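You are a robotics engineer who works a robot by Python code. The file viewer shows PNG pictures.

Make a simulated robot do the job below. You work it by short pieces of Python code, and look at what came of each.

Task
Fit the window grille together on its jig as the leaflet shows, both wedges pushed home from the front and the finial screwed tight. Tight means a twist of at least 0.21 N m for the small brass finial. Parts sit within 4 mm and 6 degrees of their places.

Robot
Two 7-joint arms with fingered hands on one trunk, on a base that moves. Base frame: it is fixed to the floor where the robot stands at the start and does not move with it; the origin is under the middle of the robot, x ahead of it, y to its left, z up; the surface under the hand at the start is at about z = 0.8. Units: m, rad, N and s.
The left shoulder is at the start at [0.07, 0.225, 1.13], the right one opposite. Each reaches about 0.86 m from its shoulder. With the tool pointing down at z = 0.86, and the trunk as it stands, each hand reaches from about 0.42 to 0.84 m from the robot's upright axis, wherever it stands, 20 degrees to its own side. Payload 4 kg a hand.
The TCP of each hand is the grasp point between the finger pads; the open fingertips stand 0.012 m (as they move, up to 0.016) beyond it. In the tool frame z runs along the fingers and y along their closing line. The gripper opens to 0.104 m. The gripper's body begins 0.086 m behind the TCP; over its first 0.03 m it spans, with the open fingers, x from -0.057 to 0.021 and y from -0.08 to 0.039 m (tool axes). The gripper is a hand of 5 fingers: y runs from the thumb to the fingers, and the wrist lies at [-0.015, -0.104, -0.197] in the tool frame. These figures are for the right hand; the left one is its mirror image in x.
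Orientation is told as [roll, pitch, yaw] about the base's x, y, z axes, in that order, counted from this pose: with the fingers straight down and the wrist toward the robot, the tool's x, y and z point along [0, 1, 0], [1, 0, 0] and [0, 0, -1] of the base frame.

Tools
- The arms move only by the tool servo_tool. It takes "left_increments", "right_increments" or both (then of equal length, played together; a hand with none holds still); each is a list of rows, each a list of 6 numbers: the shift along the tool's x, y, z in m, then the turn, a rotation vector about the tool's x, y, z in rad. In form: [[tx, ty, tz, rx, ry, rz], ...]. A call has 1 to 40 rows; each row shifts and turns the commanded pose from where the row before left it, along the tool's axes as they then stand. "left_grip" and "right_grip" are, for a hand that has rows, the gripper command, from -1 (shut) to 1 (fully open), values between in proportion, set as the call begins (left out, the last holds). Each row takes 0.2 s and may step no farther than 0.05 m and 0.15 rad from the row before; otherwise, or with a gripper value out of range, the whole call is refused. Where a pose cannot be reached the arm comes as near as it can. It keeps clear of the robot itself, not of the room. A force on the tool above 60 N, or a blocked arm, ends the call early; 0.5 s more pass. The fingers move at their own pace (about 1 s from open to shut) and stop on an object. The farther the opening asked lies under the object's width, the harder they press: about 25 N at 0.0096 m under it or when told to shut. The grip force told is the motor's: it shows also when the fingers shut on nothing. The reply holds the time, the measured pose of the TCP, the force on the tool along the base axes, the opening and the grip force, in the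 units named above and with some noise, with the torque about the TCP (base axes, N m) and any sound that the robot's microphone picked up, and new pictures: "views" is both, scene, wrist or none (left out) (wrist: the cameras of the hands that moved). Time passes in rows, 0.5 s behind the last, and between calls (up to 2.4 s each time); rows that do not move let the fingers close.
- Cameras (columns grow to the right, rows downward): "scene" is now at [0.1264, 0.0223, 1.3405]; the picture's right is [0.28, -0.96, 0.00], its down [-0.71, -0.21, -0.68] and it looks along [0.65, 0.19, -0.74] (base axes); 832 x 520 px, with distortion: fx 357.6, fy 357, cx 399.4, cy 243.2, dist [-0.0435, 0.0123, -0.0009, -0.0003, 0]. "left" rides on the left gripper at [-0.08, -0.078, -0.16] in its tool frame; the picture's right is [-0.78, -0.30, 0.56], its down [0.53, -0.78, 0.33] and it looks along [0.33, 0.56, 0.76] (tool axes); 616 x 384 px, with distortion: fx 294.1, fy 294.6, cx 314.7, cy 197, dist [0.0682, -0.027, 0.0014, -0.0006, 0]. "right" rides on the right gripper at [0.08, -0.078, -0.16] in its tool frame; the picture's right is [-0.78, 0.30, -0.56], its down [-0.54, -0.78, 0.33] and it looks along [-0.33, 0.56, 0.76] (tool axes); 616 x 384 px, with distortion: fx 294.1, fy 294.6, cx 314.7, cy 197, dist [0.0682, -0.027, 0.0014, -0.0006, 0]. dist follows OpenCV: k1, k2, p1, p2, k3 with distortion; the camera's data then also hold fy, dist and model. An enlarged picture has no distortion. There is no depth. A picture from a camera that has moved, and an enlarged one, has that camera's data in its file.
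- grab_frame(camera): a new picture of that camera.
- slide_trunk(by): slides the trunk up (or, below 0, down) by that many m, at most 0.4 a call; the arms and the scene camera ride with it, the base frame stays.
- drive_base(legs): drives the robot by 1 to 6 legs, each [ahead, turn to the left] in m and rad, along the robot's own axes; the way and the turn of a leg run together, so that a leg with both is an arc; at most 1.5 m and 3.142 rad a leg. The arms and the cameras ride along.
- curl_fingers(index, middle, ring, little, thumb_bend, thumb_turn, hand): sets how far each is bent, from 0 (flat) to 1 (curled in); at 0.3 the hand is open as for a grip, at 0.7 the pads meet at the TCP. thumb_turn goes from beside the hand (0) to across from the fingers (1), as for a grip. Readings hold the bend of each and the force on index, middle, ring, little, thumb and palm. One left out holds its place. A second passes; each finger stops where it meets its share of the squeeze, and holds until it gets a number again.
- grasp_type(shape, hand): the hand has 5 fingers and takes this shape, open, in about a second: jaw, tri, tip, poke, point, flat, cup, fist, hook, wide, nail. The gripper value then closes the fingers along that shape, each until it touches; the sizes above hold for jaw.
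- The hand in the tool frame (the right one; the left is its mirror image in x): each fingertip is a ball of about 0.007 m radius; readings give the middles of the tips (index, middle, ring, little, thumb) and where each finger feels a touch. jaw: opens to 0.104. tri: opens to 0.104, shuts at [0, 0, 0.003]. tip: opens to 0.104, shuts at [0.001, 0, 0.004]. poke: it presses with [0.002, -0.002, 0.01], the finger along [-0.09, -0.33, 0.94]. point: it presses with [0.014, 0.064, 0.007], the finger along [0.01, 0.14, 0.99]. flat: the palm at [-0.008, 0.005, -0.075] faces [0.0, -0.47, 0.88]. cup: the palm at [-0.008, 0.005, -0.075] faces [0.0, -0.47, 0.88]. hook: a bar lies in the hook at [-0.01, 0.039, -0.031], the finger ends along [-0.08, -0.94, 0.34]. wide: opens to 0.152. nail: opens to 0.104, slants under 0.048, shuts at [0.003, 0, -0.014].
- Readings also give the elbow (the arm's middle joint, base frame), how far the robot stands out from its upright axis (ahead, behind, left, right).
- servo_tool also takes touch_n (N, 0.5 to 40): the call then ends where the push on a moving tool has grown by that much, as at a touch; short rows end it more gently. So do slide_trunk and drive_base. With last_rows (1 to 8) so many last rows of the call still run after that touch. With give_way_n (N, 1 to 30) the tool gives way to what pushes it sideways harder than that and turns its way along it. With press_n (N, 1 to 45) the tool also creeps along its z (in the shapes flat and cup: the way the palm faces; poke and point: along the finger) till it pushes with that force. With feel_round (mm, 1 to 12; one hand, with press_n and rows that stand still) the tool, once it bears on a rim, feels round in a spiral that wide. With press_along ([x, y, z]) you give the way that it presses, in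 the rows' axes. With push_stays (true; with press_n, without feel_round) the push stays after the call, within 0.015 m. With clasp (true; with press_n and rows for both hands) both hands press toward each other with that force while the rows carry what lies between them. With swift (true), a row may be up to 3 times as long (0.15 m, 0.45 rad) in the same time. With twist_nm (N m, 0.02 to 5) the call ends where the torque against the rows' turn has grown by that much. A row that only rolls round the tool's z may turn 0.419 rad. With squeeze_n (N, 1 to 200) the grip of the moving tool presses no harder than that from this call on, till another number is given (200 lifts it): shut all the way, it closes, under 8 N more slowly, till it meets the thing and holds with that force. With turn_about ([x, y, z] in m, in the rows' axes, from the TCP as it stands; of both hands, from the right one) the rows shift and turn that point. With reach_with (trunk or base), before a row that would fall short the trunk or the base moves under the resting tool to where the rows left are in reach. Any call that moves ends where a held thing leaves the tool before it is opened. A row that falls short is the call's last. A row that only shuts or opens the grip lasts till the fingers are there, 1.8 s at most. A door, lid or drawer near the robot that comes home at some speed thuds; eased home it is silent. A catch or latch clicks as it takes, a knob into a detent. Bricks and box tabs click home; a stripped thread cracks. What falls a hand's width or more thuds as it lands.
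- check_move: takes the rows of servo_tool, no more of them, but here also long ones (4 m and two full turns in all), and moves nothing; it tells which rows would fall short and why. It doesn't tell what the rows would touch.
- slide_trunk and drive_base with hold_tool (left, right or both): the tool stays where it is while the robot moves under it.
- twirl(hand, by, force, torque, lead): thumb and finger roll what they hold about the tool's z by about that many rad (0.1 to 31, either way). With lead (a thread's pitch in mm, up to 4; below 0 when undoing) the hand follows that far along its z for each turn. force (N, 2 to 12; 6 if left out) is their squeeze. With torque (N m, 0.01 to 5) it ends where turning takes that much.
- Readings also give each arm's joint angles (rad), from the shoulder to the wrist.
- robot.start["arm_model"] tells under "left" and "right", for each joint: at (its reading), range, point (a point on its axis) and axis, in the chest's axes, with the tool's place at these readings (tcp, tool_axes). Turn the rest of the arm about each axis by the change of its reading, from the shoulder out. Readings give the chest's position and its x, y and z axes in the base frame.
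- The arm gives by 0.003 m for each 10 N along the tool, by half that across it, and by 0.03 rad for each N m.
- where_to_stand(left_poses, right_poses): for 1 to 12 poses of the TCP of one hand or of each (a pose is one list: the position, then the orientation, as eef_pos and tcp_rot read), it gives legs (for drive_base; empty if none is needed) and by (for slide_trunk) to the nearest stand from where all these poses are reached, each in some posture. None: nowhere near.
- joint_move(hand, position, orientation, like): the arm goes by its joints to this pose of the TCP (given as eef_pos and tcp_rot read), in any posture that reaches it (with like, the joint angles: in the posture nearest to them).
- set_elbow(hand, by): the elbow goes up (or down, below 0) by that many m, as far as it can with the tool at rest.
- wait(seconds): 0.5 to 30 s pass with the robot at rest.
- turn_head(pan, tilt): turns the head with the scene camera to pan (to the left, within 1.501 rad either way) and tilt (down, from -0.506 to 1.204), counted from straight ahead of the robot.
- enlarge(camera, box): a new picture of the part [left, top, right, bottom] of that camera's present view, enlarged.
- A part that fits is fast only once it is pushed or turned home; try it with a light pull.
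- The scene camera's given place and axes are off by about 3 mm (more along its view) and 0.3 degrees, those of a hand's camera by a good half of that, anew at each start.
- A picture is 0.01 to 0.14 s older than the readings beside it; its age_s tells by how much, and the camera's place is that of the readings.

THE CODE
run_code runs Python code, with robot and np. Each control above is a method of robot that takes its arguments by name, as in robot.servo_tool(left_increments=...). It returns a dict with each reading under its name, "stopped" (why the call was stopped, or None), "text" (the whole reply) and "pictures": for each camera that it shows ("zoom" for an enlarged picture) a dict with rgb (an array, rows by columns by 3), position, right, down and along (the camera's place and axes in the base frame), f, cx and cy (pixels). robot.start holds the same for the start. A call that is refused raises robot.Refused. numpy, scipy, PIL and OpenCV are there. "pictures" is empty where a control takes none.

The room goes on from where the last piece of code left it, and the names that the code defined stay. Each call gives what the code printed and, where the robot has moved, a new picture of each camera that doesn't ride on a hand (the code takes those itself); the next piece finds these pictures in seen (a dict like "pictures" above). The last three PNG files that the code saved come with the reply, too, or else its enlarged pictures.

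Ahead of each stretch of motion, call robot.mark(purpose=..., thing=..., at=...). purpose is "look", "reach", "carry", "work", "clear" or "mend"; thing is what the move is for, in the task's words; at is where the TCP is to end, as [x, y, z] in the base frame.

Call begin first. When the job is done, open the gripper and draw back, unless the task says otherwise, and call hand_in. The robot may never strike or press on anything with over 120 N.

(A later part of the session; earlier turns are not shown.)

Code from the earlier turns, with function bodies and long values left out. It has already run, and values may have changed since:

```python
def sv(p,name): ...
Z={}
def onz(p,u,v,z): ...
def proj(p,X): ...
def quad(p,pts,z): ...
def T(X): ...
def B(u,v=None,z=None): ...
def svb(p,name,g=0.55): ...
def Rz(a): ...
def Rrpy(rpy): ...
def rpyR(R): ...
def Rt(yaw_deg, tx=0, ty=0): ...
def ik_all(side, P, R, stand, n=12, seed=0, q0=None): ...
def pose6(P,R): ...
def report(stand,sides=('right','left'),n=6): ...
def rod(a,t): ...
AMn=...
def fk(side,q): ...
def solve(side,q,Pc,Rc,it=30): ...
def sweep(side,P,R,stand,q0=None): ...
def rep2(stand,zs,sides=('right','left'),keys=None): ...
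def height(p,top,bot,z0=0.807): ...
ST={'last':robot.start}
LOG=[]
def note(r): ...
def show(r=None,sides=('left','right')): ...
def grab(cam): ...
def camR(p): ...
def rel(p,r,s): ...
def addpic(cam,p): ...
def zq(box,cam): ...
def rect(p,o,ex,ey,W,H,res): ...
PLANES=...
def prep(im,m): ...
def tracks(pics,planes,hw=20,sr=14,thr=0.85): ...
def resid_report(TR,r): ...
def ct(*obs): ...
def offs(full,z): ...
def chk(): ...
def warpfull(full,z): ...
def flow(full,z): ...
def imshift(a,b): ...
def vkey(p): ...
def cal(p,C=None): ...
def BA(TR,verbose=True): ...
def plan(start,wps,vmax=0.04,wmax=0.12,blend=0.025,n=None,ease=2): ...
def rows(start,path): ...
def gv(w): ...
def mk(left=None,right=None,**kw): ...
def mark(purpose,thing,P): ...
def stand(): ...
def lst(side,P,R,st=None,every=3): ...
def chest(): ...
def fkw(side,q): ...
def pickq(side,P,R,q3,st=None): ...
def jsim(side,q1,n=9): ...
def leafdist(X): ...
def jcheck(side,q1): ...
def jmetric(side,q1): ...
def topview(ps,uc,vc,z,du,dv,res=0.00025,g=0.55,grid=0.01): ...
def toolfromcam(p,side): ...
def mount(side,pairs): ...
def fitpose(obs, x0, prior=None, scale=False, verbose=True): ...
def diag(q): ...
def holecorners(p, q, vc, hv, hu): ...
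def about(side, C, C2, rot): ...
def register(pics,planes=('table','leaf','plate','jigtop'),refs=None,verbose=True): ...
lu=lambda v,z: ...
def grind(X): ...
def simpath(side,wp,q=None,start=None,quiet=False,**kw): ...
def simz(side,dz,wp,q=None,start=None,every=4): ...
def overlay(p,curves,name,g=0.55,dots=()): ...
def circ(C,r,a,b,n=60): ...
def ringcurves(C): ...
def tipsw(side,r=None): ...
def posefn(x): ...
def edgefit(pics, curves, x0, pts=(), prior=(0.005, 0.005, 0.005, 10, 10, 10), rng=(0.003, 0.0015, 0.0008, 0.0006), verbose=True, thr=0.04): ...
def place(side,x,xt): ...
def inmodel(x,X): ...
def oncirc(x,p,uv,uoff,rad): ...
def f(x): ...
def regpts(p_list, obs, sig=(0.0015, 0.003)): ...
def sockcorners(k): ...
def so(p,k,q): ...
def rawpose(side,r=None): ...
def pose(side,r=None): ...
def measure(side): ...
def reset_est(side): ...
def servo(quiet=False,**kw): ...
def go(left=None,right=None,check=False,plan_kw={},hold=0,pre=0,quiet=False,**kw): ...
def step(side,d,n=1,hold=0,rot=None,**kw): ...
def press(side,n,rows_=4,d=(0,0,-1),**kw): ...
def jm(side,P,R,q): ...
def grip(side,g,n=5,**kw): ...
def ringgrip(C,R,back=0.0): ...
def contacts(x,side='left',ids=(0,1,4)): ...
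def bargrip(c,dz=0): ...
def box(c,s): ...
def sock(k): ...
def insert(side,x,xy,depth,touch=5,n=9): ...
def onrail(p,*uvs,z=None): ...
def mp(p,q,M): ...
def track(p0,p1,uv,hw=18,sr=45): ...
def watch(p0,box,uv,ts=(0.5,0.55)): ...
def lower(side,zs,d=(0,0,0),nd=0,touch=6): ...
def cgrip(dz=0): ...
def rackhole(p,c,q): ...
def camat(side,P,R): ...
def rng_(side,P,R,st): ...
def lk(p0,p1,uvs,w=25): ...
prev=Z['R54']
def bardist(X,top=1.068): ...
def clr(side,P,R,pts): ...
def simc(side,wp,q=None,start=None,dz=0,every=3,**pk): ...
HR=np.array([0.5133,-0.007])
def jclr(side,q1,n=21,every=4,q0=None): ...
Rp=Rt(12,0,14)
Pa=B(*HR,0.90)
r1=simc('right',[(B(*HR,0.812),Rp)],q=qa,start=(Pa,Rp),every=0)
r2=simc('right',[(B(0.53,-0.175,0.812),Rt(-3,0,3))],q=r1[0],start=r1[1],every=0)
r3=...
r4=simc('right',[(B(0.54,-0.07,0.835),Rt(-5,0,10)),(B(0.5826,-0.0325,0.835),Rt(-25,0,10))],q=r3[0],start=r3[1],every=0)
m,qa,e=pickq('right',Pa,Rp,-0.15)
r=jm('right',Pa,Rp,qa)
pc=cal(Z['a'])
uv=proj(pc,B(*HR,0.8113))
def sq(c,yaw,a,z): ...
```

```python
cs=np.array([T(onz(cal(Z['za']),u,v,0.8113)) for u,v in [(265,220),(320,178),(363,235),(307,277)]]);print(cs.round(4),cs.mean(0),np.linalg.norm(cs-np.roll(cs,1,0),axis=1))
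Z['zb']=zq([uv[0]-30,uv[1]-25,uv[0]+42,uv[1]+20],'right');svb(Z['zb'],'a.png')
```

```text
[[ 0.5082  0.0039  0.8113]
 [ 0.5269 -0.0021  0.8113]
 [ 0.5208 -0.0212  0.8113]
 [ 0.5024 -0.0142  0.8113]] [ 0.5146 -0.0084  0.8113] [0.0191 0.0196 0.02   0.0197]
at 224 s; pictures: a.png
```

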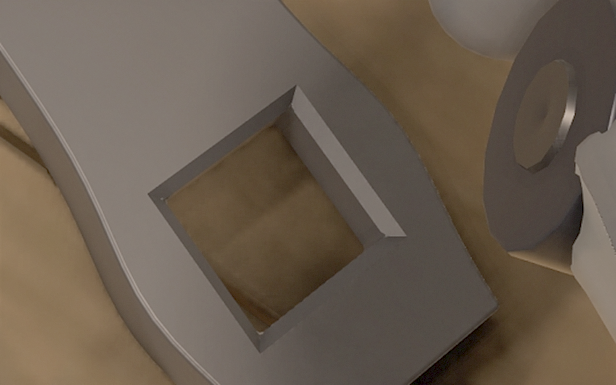

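```python
pc=cal(Z['zb'])
oc=np.array([T(onz(pc,u,v,0.8113)) for u,v in [(148,194),(297,86),(406,236),(259,352)]]);print(oc.round(4),oc.mean(0),np.linalg.norm(oc-np.roll(oc,1,0),axis=1))
for z in [0.8103,0.8098,0.8093,0.8088]:
    ic=np.array([T(onz(pc,u,v,z)) for u,v in [(160,199),(290,105),(386,236),(260,335)]]);print(z,ic.mean(0).round(4),np.linalg.norm(ic-np.roll(ic,1,0),axis=1).round(4))
for z in [0.8012,0.802,0.803,0.804,0.805]:
    print(z,T(onz(pc,275,123,z)).round(4),T(onz(pc,290,105,0.8095)).round(4),T(onz(pc,366,249,z)).round(4),T(onz(pc,386,236,0.8095)).round(4))
print([k for k in Z][-40:])
```

```text
[[ 0.5085  0.0042  0.8113]
 [ 0.5272 -0.0024  0.8113]
 [ 0.5208 -0.021   0.8113]
 [ 0.502  -0.0144  0.8113]] [ 0.5146 -0.0084  0.8113] [0.0197 0.0198 0.0197 0.0199]
0.8103 [ 0.5145 -0.0083  0.8103] [0.0173 0.0173 0.0173 0.0171]
0.8098 [ 0.5147 -0.0083  0.8098] [0.0174 0.0173 0.0173 0.0171]
0.8093 [ 0.5148 -0.0084  0.8093] [0.0174 0.0173 0.0173 0.0171]
0.8088 [ 0.515  -0.0084  0.8088] [0.0174 0.0174 0.0174 0.0172]
0.8012 [ 0.526  -0.0033  0.8012] [ 0.5257 -0.003   0.8095] [ 0.5205 -0.0194  0.8012] [ 0.5202 -0.0194  0.8095]
0.802 [ 0.5257 -0.0032  0.802 ] [ 0.5257 -0.003   0.8095] [ 0.5202 -0.0193  0.802 ] [ 0.5202 -0.0194  0.8095]
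0.803 [ 0.5254 -0.0032  0.803 ] [ 0.5257 -0.003   0.8095] [ 0.5199 -0.0192  0.803 ] [ 0.5202 -0.0194  0.8095]
0.804 [ 0.525  -0.0031  0.804 ] [ 0.5257 -0.003   0.8095] [ 0.5196 -0.019   0.804 ] [ 0.5202 -0.0194  0.8095]
0.805 [ 0.5247 -0.003   0.805 ] [ 0.5257 -0.003   0.8095] [ 0.5192 -0.0189  0.805 ] [ 0.5202 -0.0194  0.8095]
['L37b', 'S37', 'S38', 'S39', 'L40', 'S40', 'L41', 'L42', 'L43', 'S43', 'S43b', 'L44', 'S44', 'L45', 'S45', 'S46', 'S47', 'L47z', 'L47t', 'S47l', 'S47r', 'R48', 'R49', 'R50', 'S50', 'R50e', 'L50', 'S50e', 'R51', 'R52', 'R53', 'R54', 'R55', 'L55', 'S55', 'R55e', 'R55m', 'S55b', 'za', 'zb']
at 224 s; pictures: none, as the robot has not moved
```

```python
HR=np.array([0.5146,-0.0084]);bt=np.array([0.0021,-0.0002,0.0036])
P1=B(*HR,0.8165)-Rp@bt
mark('mend','middle rail',B(*HR,0.8095)-Rp@bt)
r=go(right=[(P1,Rp)],plan_kw=dict(vmax=0.025,ease=3))
print(T(tipsw('right'))[0])
r=lower('right',[0.003,0.0055,0.0072],touch=4)
print(T(tipsw('right'))[0],r['right_touch'])
Z['za']=zq([230,170,400,280],'right');svb(Z['za'],'a.png')
```

```text
t 225.6 stopped None chest [0.0291, 0.0087, 1.444]
  right T [ 0.5157 -0.0113  0.8196] yaw,ru,rv [11.85 13.92  0.12] F [-0.1  0.3 -1. ] M [ 0.02 -0.01  0.  ] w 0.0 gf 0.0 elb [ 0.187 -0.258  1.123]
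    q [-0.028, 0.229, -0.389, 1.37, 0.093, -0.585, 0.571] ff [0.0, 0.0, 0.0, 0.0, 0.0, 0.0]
  > right joints allow a turn about the tool's z of: [0.524, -0.524]
    est right [ 0.5155 -0.0113  0.8197]
[ 0.5149 -0.0085  0.8166]
t 226.5 stopped None chest [0.0291, 0.0084, 1.444]
  right T [ 0.5146 -0.0121  0.812 ] yaw,ru,rv [11.85 13.92  0.12] F [ 0.4 -0.  -0.1] M [-0.   -0.01 -0.01] w 0.0 gf 0.1 elb [ 0.19  -0.258  1.122]
    q [-0.021, 0.222, -0.391, 1.337, 0.091, -0.562, 0.567] ff [0.1, 0.1, 0.1, 0.1, 0.0, 0.1]
  > right joints allow a turn about the tool's z of: [0.524, -0.524]
    est right [ 0.5151 -0.0117  0.8124]
went down 0.007331469718948269
Traceback (most recent call last):
  File "code143", line 8, in <module>
    print(T(tipsw('right'))[0],r['right_touch'])
                               ~^^^^^^^^^^^^^^^
KeyError: 'right_touch'
at 227 s; pictures: scene
```

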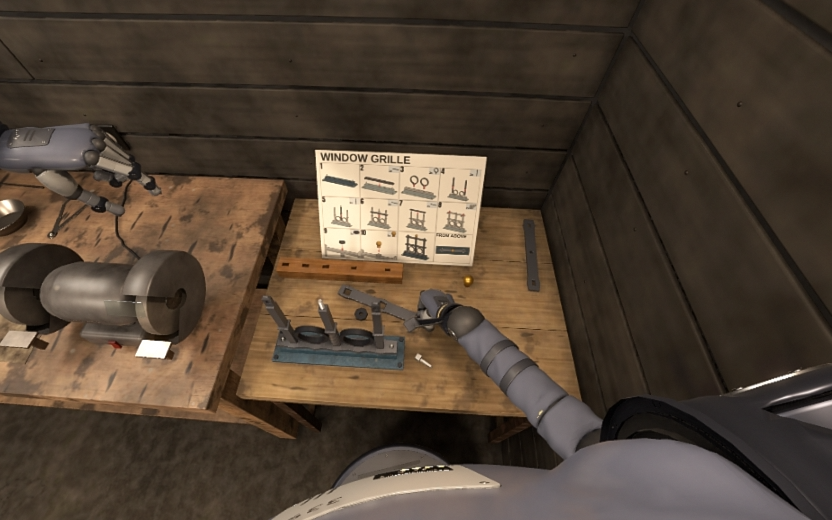

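```python
print(T(tipsw('right'))[0])
Z['za']=zq([230,170,400,280],'right');svb(Z['za'],'a.png')
print(type(LOG),len(LOG),type(LOG[-1]))
prev=None
for r_ in LOG:
    try:
        q=np.array(r_['right_joint angles'])
    except Exception as e: continue
    if prev is None or np.abs(q-prev).max()>0.05:
        print(r_['t'],T(r_['right_eef_pos']).round(3),q.round(2),T(r_['right_elbow']).round(3),round(r_['chest position'][2],2));prev=q
print(AMn['right']['rg'])
```

```text
[ 0.5138 -0.0093  0.809 ]
Traceback (most recent call last):
  File "code144", line 4, in <module>
    print(type(LOG),len(LOG),type(LOG[-1]))
                                  ~~~^^^^
IndexError: list index out of range
at 227 s; pictures: a.png
```

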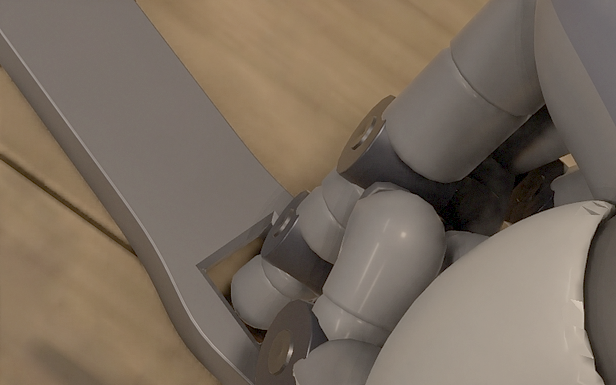

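```python
def ballpose(u,v,z,R): return (B(u,v,z)-R@bt,R)
w1=ballpose(0.523,-0.105,0.8092,Rt(2,0,8));w2=ballpose(0.53,-0.175,0.8092,Rt(-5,0,3))
r1=simc('right',[w1],every=2,vmax=0.015);r2=simc('right',[w2],q=r1[0],start=r1[1],every=2,vmax=0.015)
mark('mend','middle rail',w2[0])
r=go(right=[w1],plan_kw=dict(vmax=0.015,ease=2))
print(T(tipsw('right'))[0])
sv(grab('right'),'a.png')
```

```text
[ 0.516 -0.016  0.812] cam 0.038 wrist 0.102 fore 0.120 wall 0.038 m 0.63 j2 elb [ 0.19 -0.26  1.12]
   [ 0.517 -0.039  0.812] cam 0.052 wrist 0.119 fore 0.135 wall 0.031 m 0.64 j2 elb [ 0.18 -0.26  1.12]
   [ 0.52  -0.066  0.812] cam 0.070 wrist 0.141 fore 0.152 wall 0.024 m 0.65 j2 elb [ 0.17 -0.27  1.12]
   [ 0.522 -0.094  0.812] cam 0.087 wrist 0.162 fore 0.169 wall 0.018 m 0.66 j2 elb [ 0.17 -0.28  1.12]
   [ 0.523 -0.108  0.812] cam 0.096 wrist 0.172 fore 0.177 wall 0.015 m 0.66 j2 elb [ 0.16 -0.28  1.12]
 min cam,wrist,fore,wall,margin [0.038 0.102 0.12  0.015 0.627] n 9 q [-0.12  0.26 -0.23  1.42 -0.03 -0.62  0.65]
   [ 0.524 -0.112  0.812] cam 0.099 wrist 0.175 fore 0.180 wall 0.014 m 0.67 j2 elb [ 0.16 -0.28  1.12]
   [ 0.526 -0.135  0.813] cam 0.114 wrist 0.192 fore 0.193 wall 0.010 m 0.67 j2 elb [ 0.16 -0.29  1.13]
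   [ 0.529 -0.163  0.813] cam 0.132 wrist 0.210 fore 0.209 wall 0.005 m 0.68 j2 elb [ 0.16 -0.29  1.13]
   [ 0.53  -0.177  0.813] cam 0.142 wrist 0.218 fore 0.217 wall 0.003 m 0.69 j2 elb [ 0.15 -0.29  1.13]
 min cam,wrist,fore,wall,margin [0.099 0.175 0.18  0.003 0.665] n 7 q [-0.16  0.29 -0.13  1.43 -0.11 -0.66  0.71]
t 228.6 stopped None chest [0.0291, 0.0087, 1.4439]
  right T [ 0.5221 -0.1069  0.8129] yaw,ru,rv [2.3  8.25 0.06] F [ 0.6  1.4 -0.3] M [ 0.01 -0.    0.  ] w 0.0 gf 0.0 elb [ 0.162 -0.28   1.124]
    q [-0.126, 0.262, -0.229, 1.421, -0.021, -0.614, 0.639] ff [1.7, 0.1, 0.0, 0.0, 0.0, 0.1]
  > right joints allow a turn about the tool's z of: [0.698, -0.698]
    est right [ 0.523  -0.1072  0.8127]
[ 0.5225 -0.1046  0.8099]
at 229 s; pictures: scene, a.png
```

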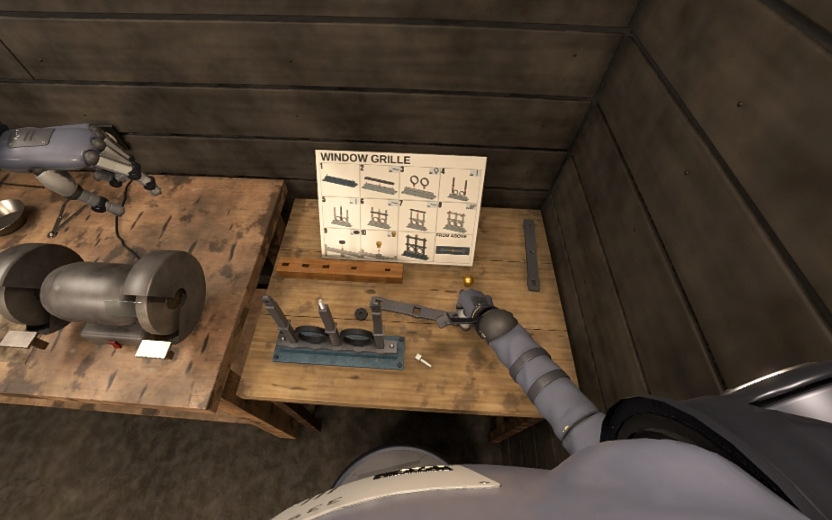

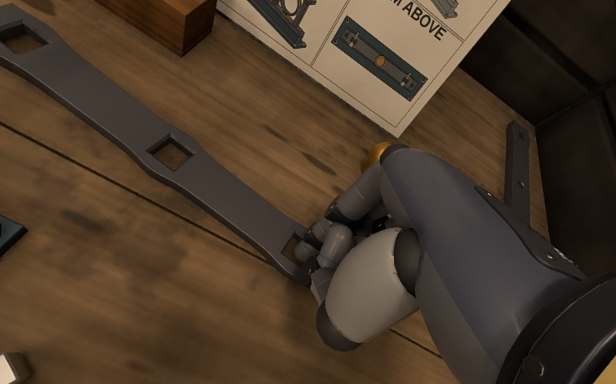

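```python
for yw,ty in [(-15,0),(-20,0),(-25,0),(-20,-5)]:
    w2=ballpose(0.533,-0.178,0.8092,Rt(yw,0,ty));r2=simc('right',[w2],every=0,vmax=0.015,wmax=0.08)
```

```text
min cam,wrist,fore,wall,margin [0.098 0.175 0.178 0.018 0.548] n 7 q [-0.14  0.15 -0.03  1.42 -0.33 -0.77  0.81]
 min cam,wrist,fore,wall,margin [0.097 0.174 0.178 0.018 0.495] n 8 q [-0.13  0.09  0.    1.42 -0.4  -0.8   0.88]
 min cam,wrist,fore,wall,margin [0.097 0.173 0.173 0.019 0.446] n 9 q [-0.12  0.04  0.04  1.41 -0.48 -0.83  0.94]
 min cam,wrist,fore,wall,margin [0.097 0.167 0.165 0.019 0.476] n 8 q [-0.1   0.07 -0.02  1.4  -0.5  -0.87  0.88]
at 229 s; pictures: none, as the robot has not moved
```

```python
w2=ballpose(0.533,-0.178,0.8092,Rt(-18,0,0))
mark('mend','middle rail',w2[0])
r=go(right=[w2],plan_kw=dict(vmax=0.015,wmax=0.08,ease=2))
print(T(tipsw('right'))[0])
Z['a']=grab('right');sv(Z['a'],'a.png')
```

```text
t 230.5 stopped None chest [0.0287, 0.009, 1.4437]
  right T [ 0.5327 -0.1792  0.814 ] yaw,ru,rv [-17.97   0.29  -0.29] F [0.1 2.9 0.6] M [ 0.01 -0.    0.04] w 0.0 gf 0.0 elb [ 0.157 -0.27   1.121]
    q [-0.131, 0.206, -0.127, 1.419, -0.36, -0.812, 0.986] ff [2.2, 0.0, 0.0, 0.0, 0.0, 0.0]
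  > right joints allow a turn about the tool's z of: [2.443, -1.047]
    est right [ 0.5327 -0.1799  0.8131]
[ 0.5334 -0.1768  0.8104]
at 230 s; pictures: scene, a.png
```

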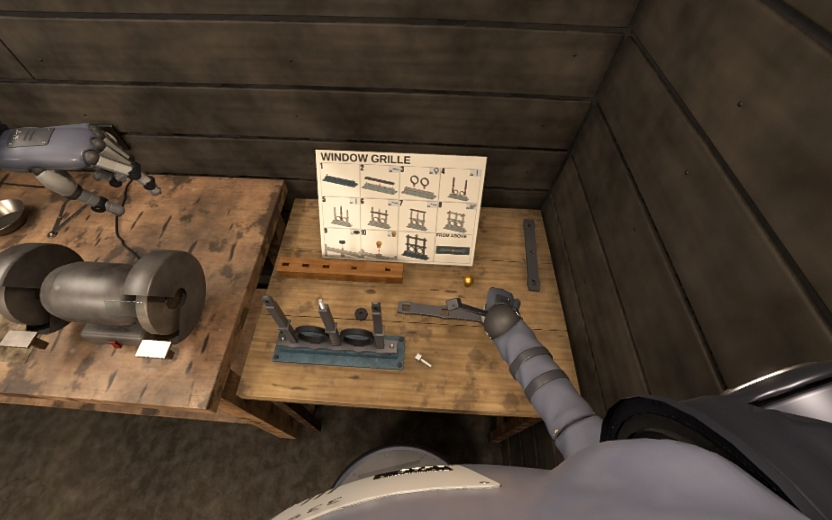

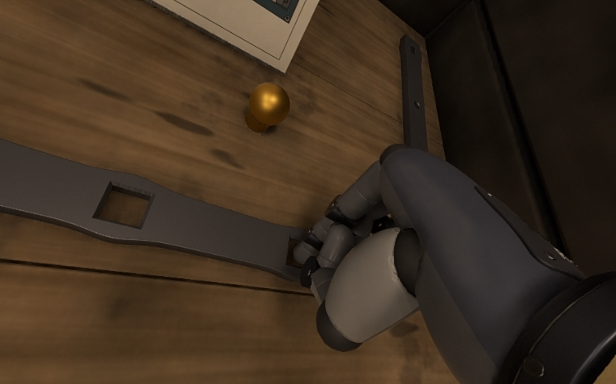

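```python
Z['fin1']=zq([225,70,315,140],'right');Z['top1']=zq([350,25,480,155],'right');Z['m1']=zq([70,165,190,245],'right')
svb(Z['fin1'],'a.png');svb(Z['top1'],'b.png');svb(Z['m1'],'c.png')
Z['fin1s']=zq([448,268,488,293],'scene');Z['top1s']=zq([480,212,600,300],'scene')
```

```text
at 230 s; pictures: a.png, b.png, c.png
```

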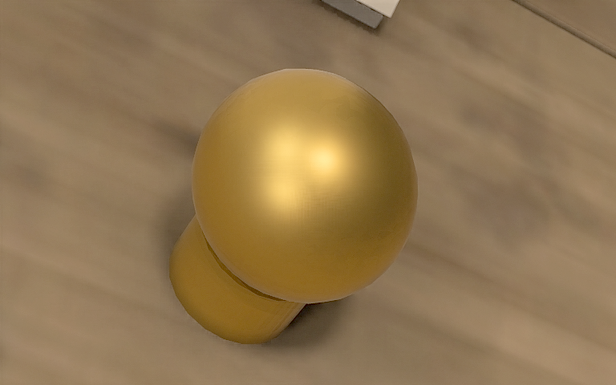

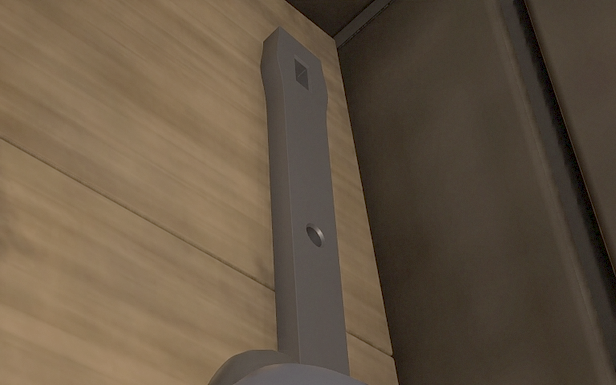

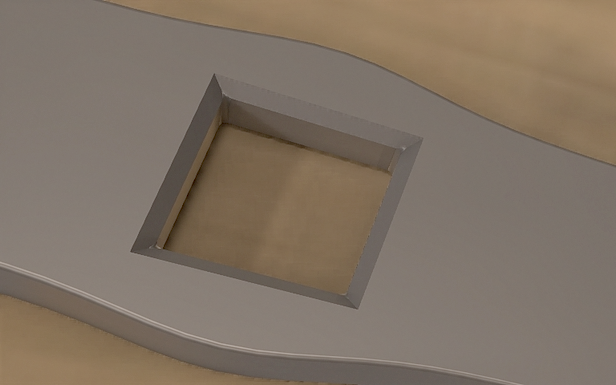

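```python
pc=cal(Z['m1'])
oc=np.array([T(onz(pc,u,v,0.8113)) for u,v in [(131,252),(215,73),(423,138),(358,309)]]);MC=oc.mean(0);print(oc.round(4),MC,np.linalg.norm(oc-np.roll(oc,1,0),axis=1))
d=(oc[0]+oc[1]-oc[2]-oc[3]);print('yaw',-np.degrees(np.arctan2(d[0],d[1])))
Z['m1s']=zq([392,292,452,330],'scene');svb(Z['m1s'],'a.png')
def railcurves(x,F=None):
    F=F or posefn(x);o=[]
    for k in(-1,0,1):
        a=0.0099;o.append(F(np.array([[i*a,k*0.1002+j*a,0] for i,j in[(1,1),(1,-1),(-1,-1),(-1,1),(1,1)]])))
    return o
x=np.r_[MC,0,0,-4.]
overlay(Z['m1s'],railcurves(x),'a.png')
Z['rk']=zq([375,255,425,290],'scene');svb(Z['rk'],'b.png')
```

```text
[[ 0.5301 -0.0658  0.8113]
 [ 0.55   -0.067   0.8113]
 [ 0.5487 -0.0868  0.8113]
 [ 0.5289 -0.0855  0.8113]] [ 0.5394 -0.0763  0.8113] [0.0198 0.0199 0.0198 0.0198]
yaw -3.698513363152312
at 230 s; pictures: a.png, b.png
```

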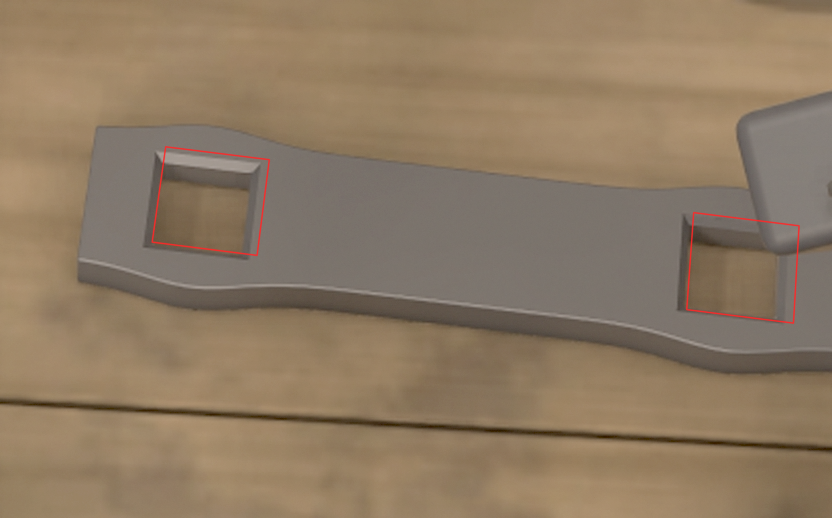

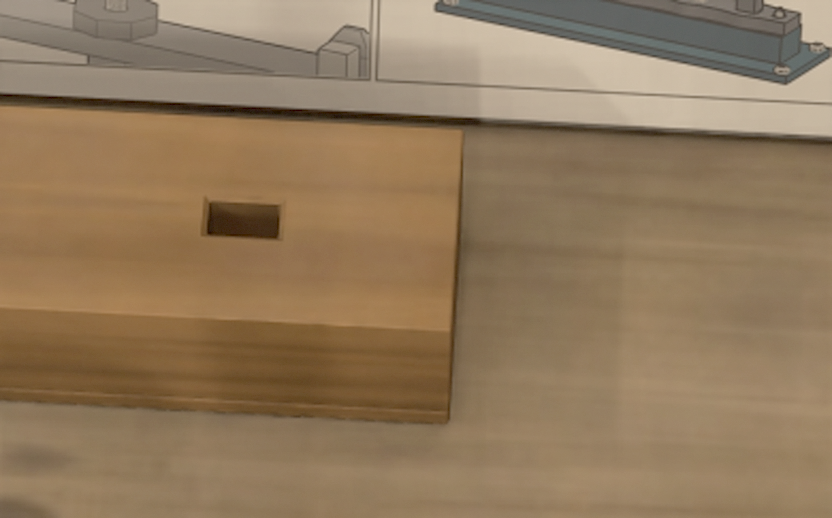

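```python
print('rack corner',T(onz(cal(Z['rk']),448,331,0.8378)),T(onz(cal(Z['rk']),447,422,0.8012)),T(onz(cal(Z['rk']),463,129,0.8378)))
MC=np.array([0.5391,-0.0757,0.8113]);Rg=Rt(-3.8,0,0)
P,R=pose('right')
Pg=B(*MC[:2],0.814)+Rg@np.array([0.002,0,0])
wp=[(P+B(0.003,0.001,0.014),R),(P+B(0.005,0.02,0.04),Rt(-15,0,0)),(Pg+[0,0,0.045],Rg)]
simc('right',wp,every=0,vmax=0.025,blend=0.006)
mark('reach','middle rail',Pg)
r=go(right=wp,plan_kw=dict(vmax=0.025,blend=0.006,ease=3))
r=note(robot.grasp_type(shape='jaw',hand='right'));show(r,['right'])
Z['a']=grab('right');pc=cal(Z['a']);uv=proj(pc,B(*MC))
Z['m2']=zq([uv[0]-60,uv[1]-40,uv[0]+60,uv[1]+40],'right')
x=np.r_[MC,0,0,-3.8]
overlay(Z['m2'],railcurves(x),'a.png');overlay(Z['a'],railcurves(x),'b.png')
```

```text
rack corner [0.616  0.04   0.8378] [0.6173 0.04   0.8012] [0.6599 0.0398 0.8378]
 min cam,wrist,fore,wall,margin [0.037 0.106 0.105 0.025 0.569] n 8 q [-0.05  0.17 -0.29  1.54 -0.31 -0.94  0.81]
t 232.8 stopped None chest [0.0293, 0.0085, 1.4436]
  right T [ 0.5398 -0.0725  0.8589] yaw,ru,rv [-3.82 -0.17 -0.23] F [ 0.3 -0.8  0.6] M [-0.01  0.01  0.  ] w 0.0 gf 0.0 elb [ 0.185 -0.253  1.117]
    q [-0.035, 0.209, -0.351, 1.531, -0.302, -0.956, 0.871] ff [0.1, 0.0, 0.0, 0.0, 0.1, 0.0]
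  > right joints allow a turn about the tool's z of: [0.873, -3.665]
    est right [ 0.5394 -0.0735  0.8591]
t 233.7 stopped None chest [0.0291, 0.0085, 1.4436]
  right T [ 0.5393 -0.0728  0.8586] yaw,ru,rv [-3.82 -0.17 -0.23] F [ 0.1  0.1 -0.4] M [ 0.03 -0.05  0.  ] w 0.0929 gf 0.0 elb [ 0.185 -0.253  1.117]
    q [-0.035, 0.211, -0.351, 1.531, -0.3, -0.956, 0.871] ff [0.0, 0.0, 0.0, 0.1, 0.1, 0.0]
at 234 s; pictures: scene, a.png, b.png
```

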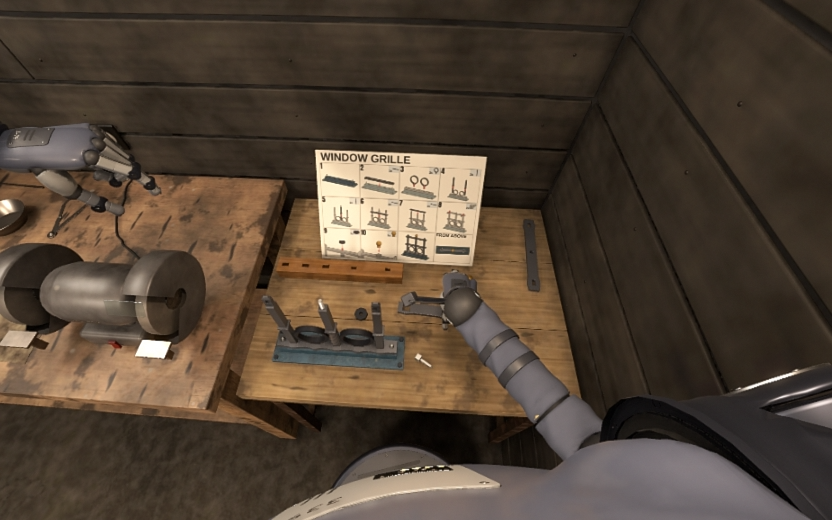

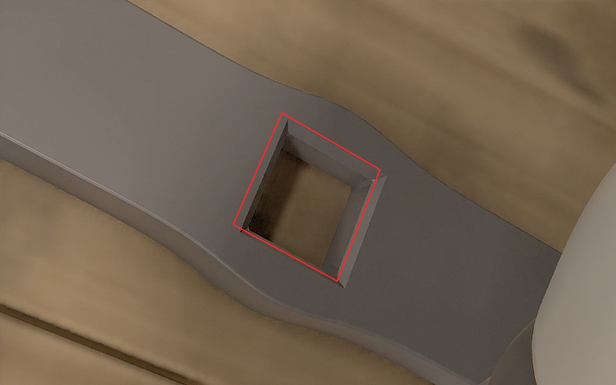

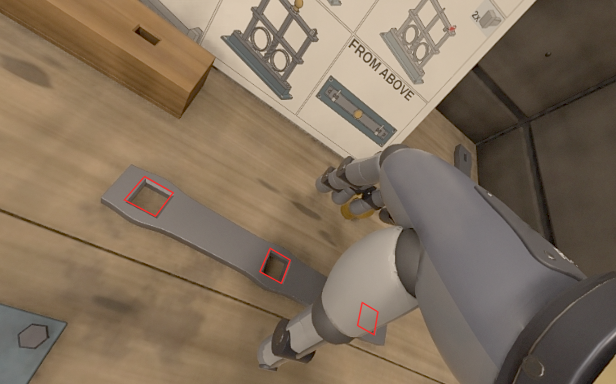

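```python
MC=np.array([0.539,-0.0763,0.8113])
Pg=B(*MC[:2],0.814)+Rg@np.array([0.002,0,0])
mark('reach','middle rail',Pg)
r=go(right=[(Pg+[0,0,0.003],Rg)],plan_kw=dict(vmax=0.012,ease=3),right_grip=gv(0.045),squeeze_n=200)
print(T(tipsw('right')))
r=press('right',4,4)
print(T(tipsw('right')),r.get('right_touch'))
Z['a']=grab('right');pc=cal(Z['a']);uv=proj(pc,B(*MC))
Z['m3']=zq([uv[0]-72,uv[1]-45,uv[0]+72,uv[1]+45],'right');overlay(Z['m3'],railcurves(np.r_[MC,0,0,-3.8]),'a.png',dots=[(X,0.007) for X in tipsw('right')])
```

```text
t 235.8 stopped None chest [0.0292, 0.0084, 1.4442]
  right T [ 0.5395 -0.075   0.8155] yaw,ru,rv [-3.82 -0.17 -0.23] F [-0.3  0.3 -0.3] M [ 0.03  0.03 -0.04] w 0.0451 gf 0.1 elb [ 0.197 -0.251  1.121]
    q [0.005, 0.218, -0.408, 1.358, -0.344, -0.838, 0.983] ff [0.0, 0.0, 0.0, 0.0, 0.0, 0.1]
  > right joints allow a turn about the tool's z of: [1.047, -1.047]
    est right [ 0.5392 -0.0743  0.8167]
[[ 0.5693 -0.0717  0.8122]
 [ 0.5689 -0.0878  0.8119]
 [ 0.5675 -0.1041  0.8162]
 [ 0.569  -0.1199  0.829 ]
 [ 0.5088 -0.0729  0.8122]]
t 236.8 stopped None chest [0.0271, 0.0079, 1.4443]
  right T [ 0.5391 -0.0742  0.812 ] yaw,ru,rv [-3.82 -0.06 -0.23] F [0.2 0.1 3.1] M [ 0.02  0.11 -0.01] w 0.0453 gf 0.1 elb [ 0.198 -0.248  1.121]
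    q [0.01, 0.213, -0.407, 1.335, -0.351, -0.822, 0.99] ff [0.3, 0.6, 0.0, 0.0, 3.4, 0.0]
  > right joints allow a turn about the tool's z of: [0.873, -1.047]
    est right [ 0.539  -0.0742  0.8124]
[[ 0.5689 -0.0709  0.8087]
 [ 0.5684 -0.087   0.8083]
 [ 0.567  -0.1034  0.8126]
 [ 0.5685 -0.1192  0.8254]
 [ 0.5084 -0.0722  0.8087]] [None, [-0.0064, 0.0289, 0.0123], None, None, [0.0043, -0.0349, 0.0118]]
at 237 s; pictures: scene, a.png
```

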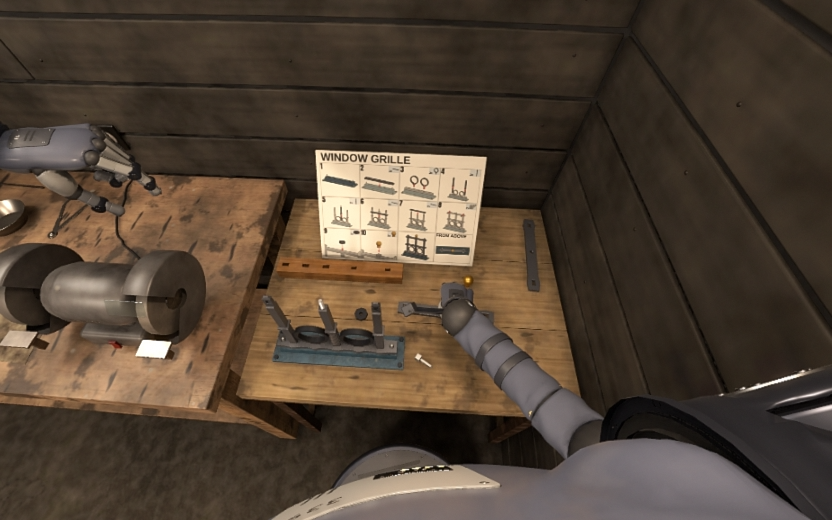

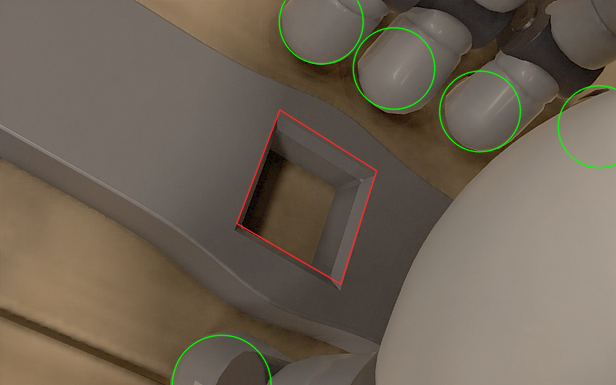

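```python
print(ST['last']['right_bend'])
r=note(robot.curl_fingers(hand='right',index=0.7,middle=0.7,thumb_bend=0.7));show(r,['right'])
print(r['right_bend'],r.get('right_touch'),r['right_fingertips'])
r=note(robot.wait(seconds=0.8));show(r,['right'])
print(r['right_bend'],r.get('right_touch'),r['right_fingertips'])
Z['m4']=zq([uv[0]-72,uv[1]-45,uv[0]+72,uv[1]+45],'right');overlay(Z['m4'],railcurves(np.r_[MC,0,0,-3.8]),'a.png',dots=[(X,0.007) for X in tipsw('right')])
```

```text
[0.52, 0.52, 0.52, 0.53, 0.53, 1.0]
t 238.1 stopped None chest [0.0266, 0.0083, 1.4442]
  right T [ 0.5422 -0.0721  0.8139] yaw,ru,rv [-3.53  0.29 -0.52] F [-0.5  1.4  7.5] M [ 0.05 -0.13  0.13] w 0.0282 gf 8.7 elb [ 0.198 -0.25   1.12 ]
    q [0.01, 0.213, -0.407, 1.34, -0.349, -0.815, 0.99] ff [10.7, 1.4, 0.0, 0.1, 5.7, 0.0]
[0.56, 0.58, 0.52, 0.53, 0.63, 1.0] [[0.0069, 0.0185, 0.0112], [-0.0095, 0.0153, 0.0068], None, None, [-0.0014, -0.0183, 0.0049]] [[0.0042, 0.0195, 0.0071], [-0.0109, 0.0209, 0.0061], [-0.0272, 0.0298, -0.0005], [-0.0429, 0.0324, -0.0132], [0.0, -0.0227, 0.0046]]
t 238.9 stopped None chest [0.0267, 0.0083, 1.4442]
  right T [ 0.5425 -0.0721  0.8139] yaw,ru,rv [-3.53  0.29 -0.52] F [0.6 1.7 7. ] M [ 0.05 -0.11  0.08] w 0.0282 gf 8.4 elb [ 0.197 -0.249  1.121]
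    q [0.01, 0.213, -0.407, 1.34, -0.349, -0.815, 0.99] ff [10.1, 1.3, 0.0, 0.0, 5.9, 0.0]
[0.57, 0.58, 0.52, 0.53, 0.64, 1.0] [[0.0049, 0.018, 0.0105], [-0.0103, 0.0147, 0.0061], None, None, [-0.0009, -0.0183, 0.0051]] [[0.0039, 0.019, 0.0075], [-0.0109, 0.0209, 0.0061], [-0.0272, 0.0298, -0.0005], [-0.0429, 0.0324, -0.0132], [0.0, -0.0227, 0.0046]]
at 239 s; pictures: scene, a.png
```

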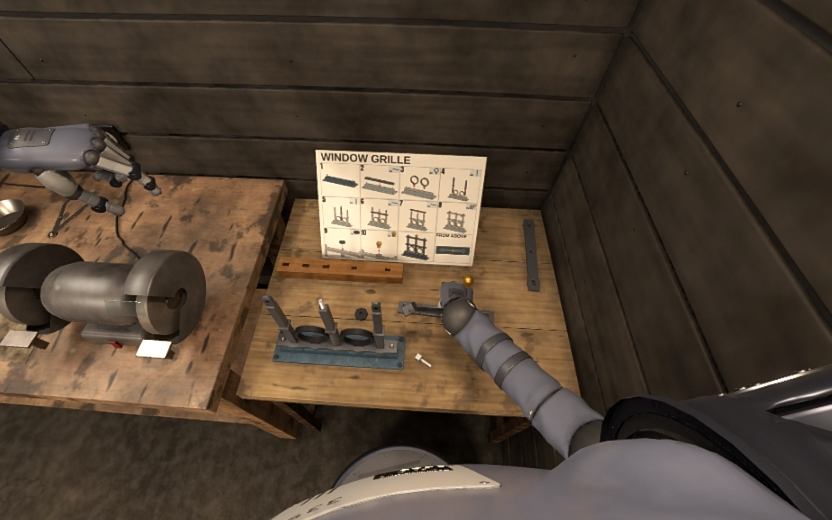

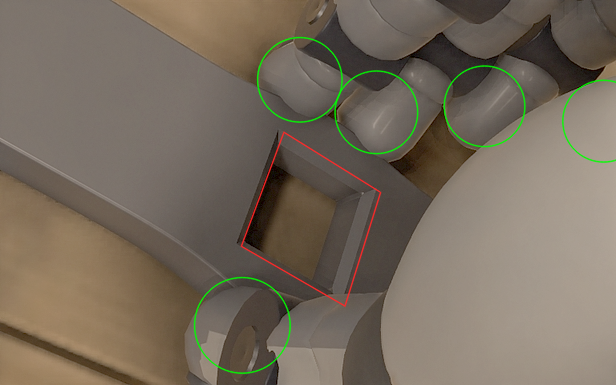

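```python
def tch(side='right'):
    r=ST['last'];print('   tips',np.array(r[side+'_fingertips'])[[0,1,2,4]].round(4).tolist(),'\n   touch',r.get(side+'_touch'))
reset_est('right')
mark('carry','middle rail',B(0.583,-0.03,0.838))
r=step('right',(0,0,0.008),n=4,hold=2);tch()
Z['a']=grab('right');Z['m5']=zq([uv[0]-72,uv[1]-45,uv[0]+72,uv[1]+45],'right');svb(Z['m5'],'a.png');svb(Z['a'],'b.png')
```

```text
!! off from command [-0.0031 -0.0029 -0.0052]
t 240.1 stopped None chest [0.0294, 0.0077, 1.4446]
  right T [ 0.5384 -0.0749  0.8166] yaw,ru,rv [-3.71 -0.06  0.06] F [ 0.2  0.1 -2. ] M [0.04 0.05 0.  ] w 0.0277 gf 6.0 elb [ 0.198 -0.251  1.121]
    q [0.003, 0.218, -0.405, 1.361, -0.337, -0.84, 0.977] ff [5.5, 0.9, 0.1, 0.1, 5.6, 0.0]
  > right joints allow a turn about the tool's z of: [0.873, -1.047]
    est right [ 0.5387 -0.0749  0.817 ]
   tips [[0.004, 0.0194, 0.0067], [-0.0106, 0.0197, 0.0059], [-0.0272, 0.0298, -0.0005], [0.0003, -0.0243, 0.0051]] 
   touch [[0.0032, 0.0134, 0.0065], [-0.0097, 0.0146, 0.007], None, None, [-0.0007, -0.0181, 0.0061]]
at 240 s; pictures: scene, a.png, b.png
```

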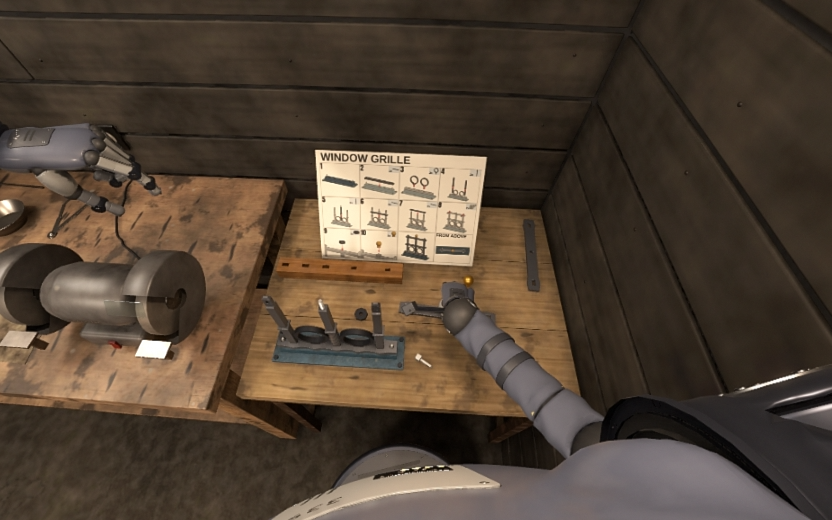

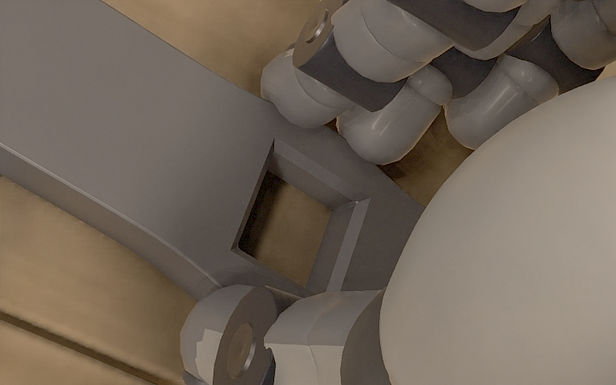

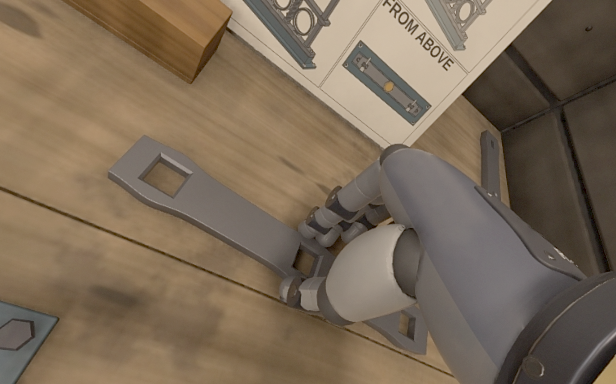

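```python
r=note(robot.curl_fingers(hand='right',index=0.75,middle=0.75,thumb_bend=0.75));show(r,['right']);tch();print(r['right_bend'])
Z['m6']=zq([uv[0]-72,uv[1]-45,uv[0]+72,uv[1]+45],'right');svb(Z['m6'],'a.png')
```

```text
t 241.0 stopped None chest [0.0284, 0.008, 1.4431]
  right T [ 0.5406 -0.0742  0.8211] yaw,ru,rv [-3.71 -0.06 -0.46] F [-0.8 -0.4  5.3] M [-0.1  -0.02 -0.04] w 0.0193 gf 10.5 elb [ 0.197 -0.253  1.122]
    q [0.003, 0.22, -0.405, 1.374, -0.339, -0.846, 0.976] ff [1.3, 8.7, 0.1, 0.0, 11.7, 0.1]
   tips [[0.0067, 0.0202, 0.0084], [-0.0118, 0.0178, 0.0056], [-0.0272, 0.0298, -0.0005], [0.0033, -0.0133, 0.0039]] 
   touch [[0.0051, 0.0174, 0.0112], [-0.0102, 0.0169, 0.0124], None, None, [-0.0012, -0.016, 0.0122]]
[0.54, 0.6, 0.52, 0.53, 0.68, 1.0]
at 241 s; pictures: scene, a.png
```

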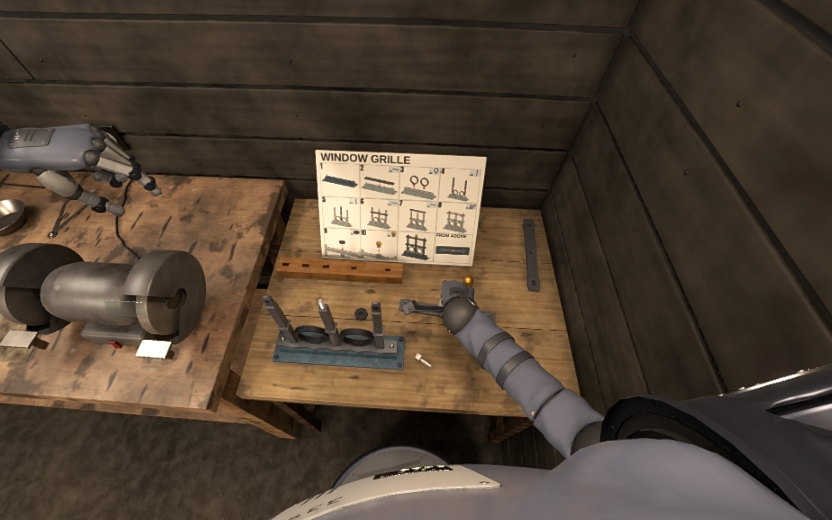

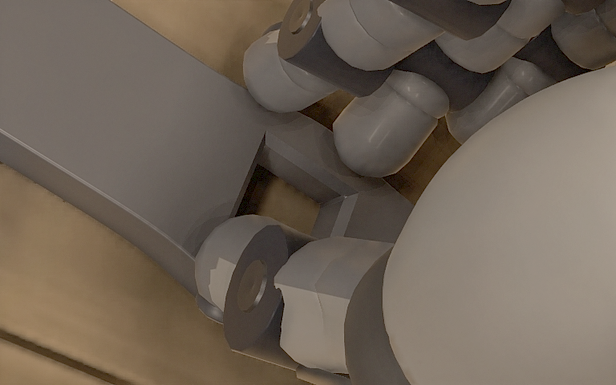

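```python
mark('mend','middle rail',Pg)
r=servo(right_increments=[[0.]*6]*4,right_grip=gv(0.041),squeeze_n=12)
reset_est('right');tch()
Z['a']=grab('right');pc=cal(Z['a']);uv=proj(pc,B(*MC))
Z['m3']=zq([uv[0]-72,uv[1]-45,uv[0]+72,uv[1]+45],'right');overlay(Z['m3'],railcurves(np.r_[MC,0,0,-3.8]),'a.png',dots=[(X,0.007) for X in tipsw('right')])
overlay(Z['a'],railcurves(np.r_[MC,0,0,-3.8]),'b.png')
```

```text
t 243.1 stopped None chest [0.0291, 0.0084, 1.4444]
  right T [ 0.5396 -0.0737  0.8178] yaw,ru,rv [-3.82  0.06 -0.11] F [-0.  -1.2 -0.1] M [-0.04  0.    0.02] w 0.0409 gf 0.1 elb [ 0.196 -0.252  1.121]
    q [0.003, 0.218, -0.405, 1.365, -0.337, -0.841, 0.977] ff [0.0, 0.1, 0.0, 0.0, 0.1, 0.0]
  > right joints allow a turn about the tool's z of: [0.873, -1.047]
    est right [ 0.5387 -0.0749  0.817 ]
   tips [[0.0062, 0.0279, 0.0038], [-0.0107, 0.0282, 0.0035], [-0.027, 0.0287, 0.0006], [-0.0002, -0.028, 0.0036]] 
   touch None
at 243 s; pictures: scene, a.png, b.png
```

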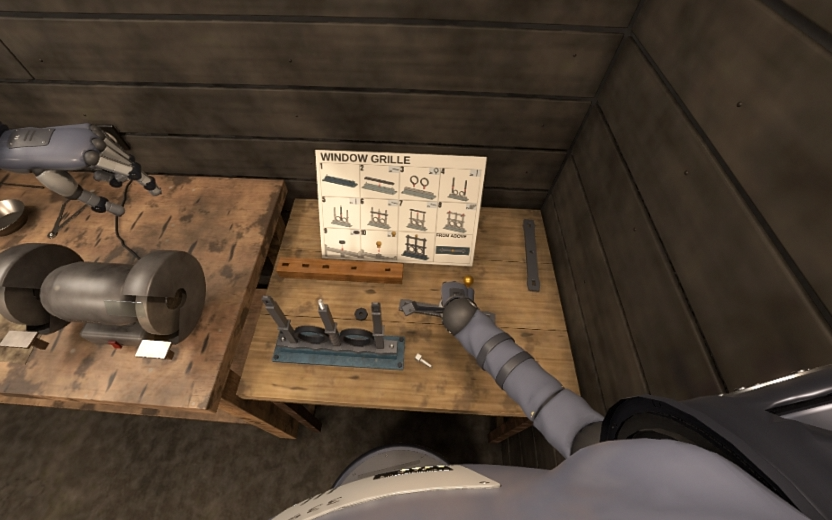

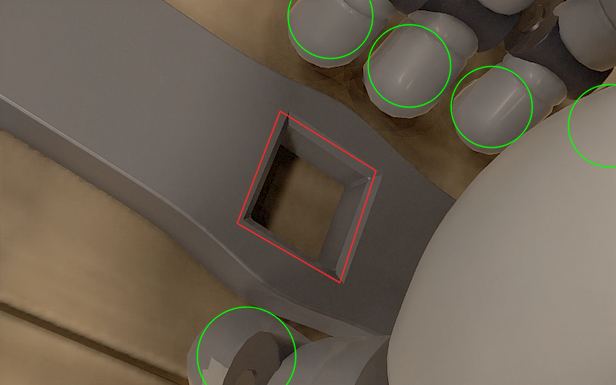

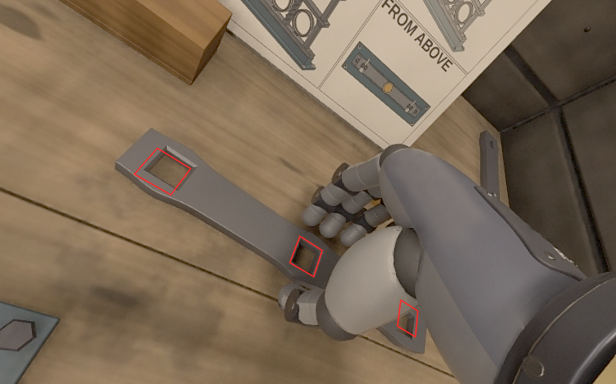

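```python
mark('reach','middle rail',Pg)
r=step('right',(0,0,-0.0048),n=3,hold=1,rot=(0,0,-1.0));tch()
r=grip('right',-1,6,squeeze_n=12);tch()
Z['m6']=zq([uv[0]-72,uv[1]-45,uv[0]+72,uv[1]+45],'right');svb(Z['m6'],'a.png')
```

```text
t 244.0 stopped None chest [0.0291, 0.0085, 1.4444]
  right T [ 0.54   -0.075   0.8122] yaw,ru,rv [-4.68 -0.06  0.  ] F [0.9 0.2 0. ] M [-0.02 -0.01  0.03] w 0.041 gf 0.1 elb [ 0.198 -0.249  1.119]
    q [0.009, 0.204, -0.4, 1.34, -0.358, -0.836, 0.997] ff [0.0, 0.0, 0.0, 0.1, 0.1, 0.1]
  > right joints allow a turn about the tool's z of: [0.873, -1.047]
    est right [ 0.5397 -0.0744  0.8127]
   tips [[0.0062, 0.0279, 0.0038], [-0.0107, 0.0282, 0.0035], [-0.027, 0.0287, 0.0006], [-0.0002, -0.028, 0.0036]] 
   touch None
t 246.2 stopped None chest [0.0292, 0.0086, 1.4444]
  right T [ 0.5404 -0.075   0.8123] yaw,ru,rv [-4.56 -0.06 -0.11] F [2.  0.5 0.8] M [ 0.02 -0.04  0.07] w 0.028 gf 12.1 elb [ 0.194 -0.248  1.117]
    q [0.009, 0.206, -0.4, 1.34, -0.358, -0.834, 0.995] ff [5.9, 3.1, 2.0, 0.1, 9.9, 0.0]
  > right joints allow a turn about the tool's z of: [0.873, -1.047]
    est right [ 0.5397 -0.0744  0.8127]
   tips [[0.0065, 0.0212, 0.0046], [-0.0111, 0.0224, 0.0044], [-0.0283, 0.0184, -0.0007], [0.0008, -0.0213, 0.0026]] 
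   touch [[0.0057, 0.0162, 0.004], [-0.0101, 0.0168, 0.0044], [-0.0276, 0.0138, 0.0031], None, [0.0001, -0.0159, 0.0029]]
at 246 s; pictures: scene, a.png
```

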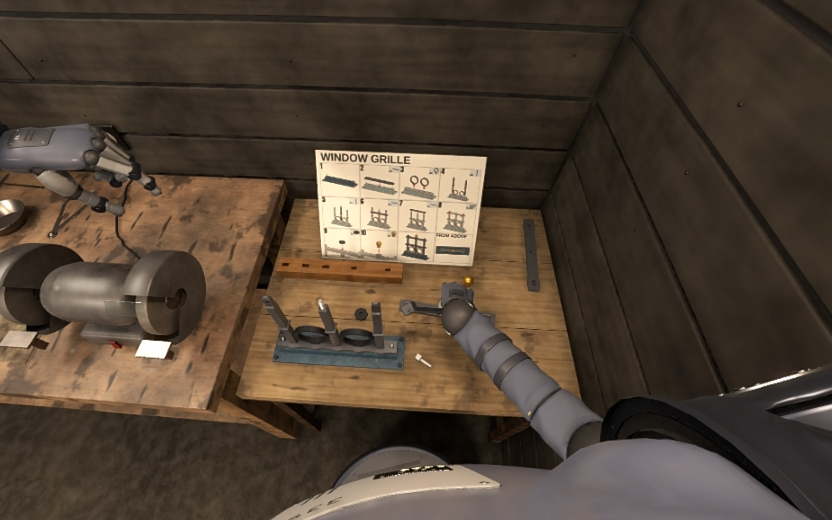

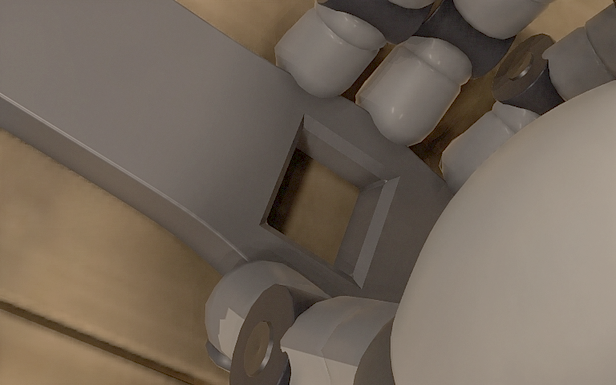

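```python
def holecurves(ks=(-1,0,1),a=0.0099,n=9):
    o=[]
    for k in ks:
        c=np.array([[i*a,k*0.1002+j*a,0] for i,j in[(1,1),(1,-1),(-1,-1),(-1,1),(1,1)]])
        for p,q in zip(c[:-1],c[1:]): o.append(p+(q-p)*np.linspace(0.12,0.88,n)[:,None])
    return o
Z['a']=grab('right');pc=cal(Z['a']);u1=proj(pc,B(0.549,0.023,0.8113))
Z['mL']=zq([u1[0]-64,u1[1]-40,u1[0]+64,u1[1]+40],'right');svb(Z['mL'],'a.png');svb(Z['m6'],'b.png')
```

```text
at 246 s; pictures: a.png, b.png
```

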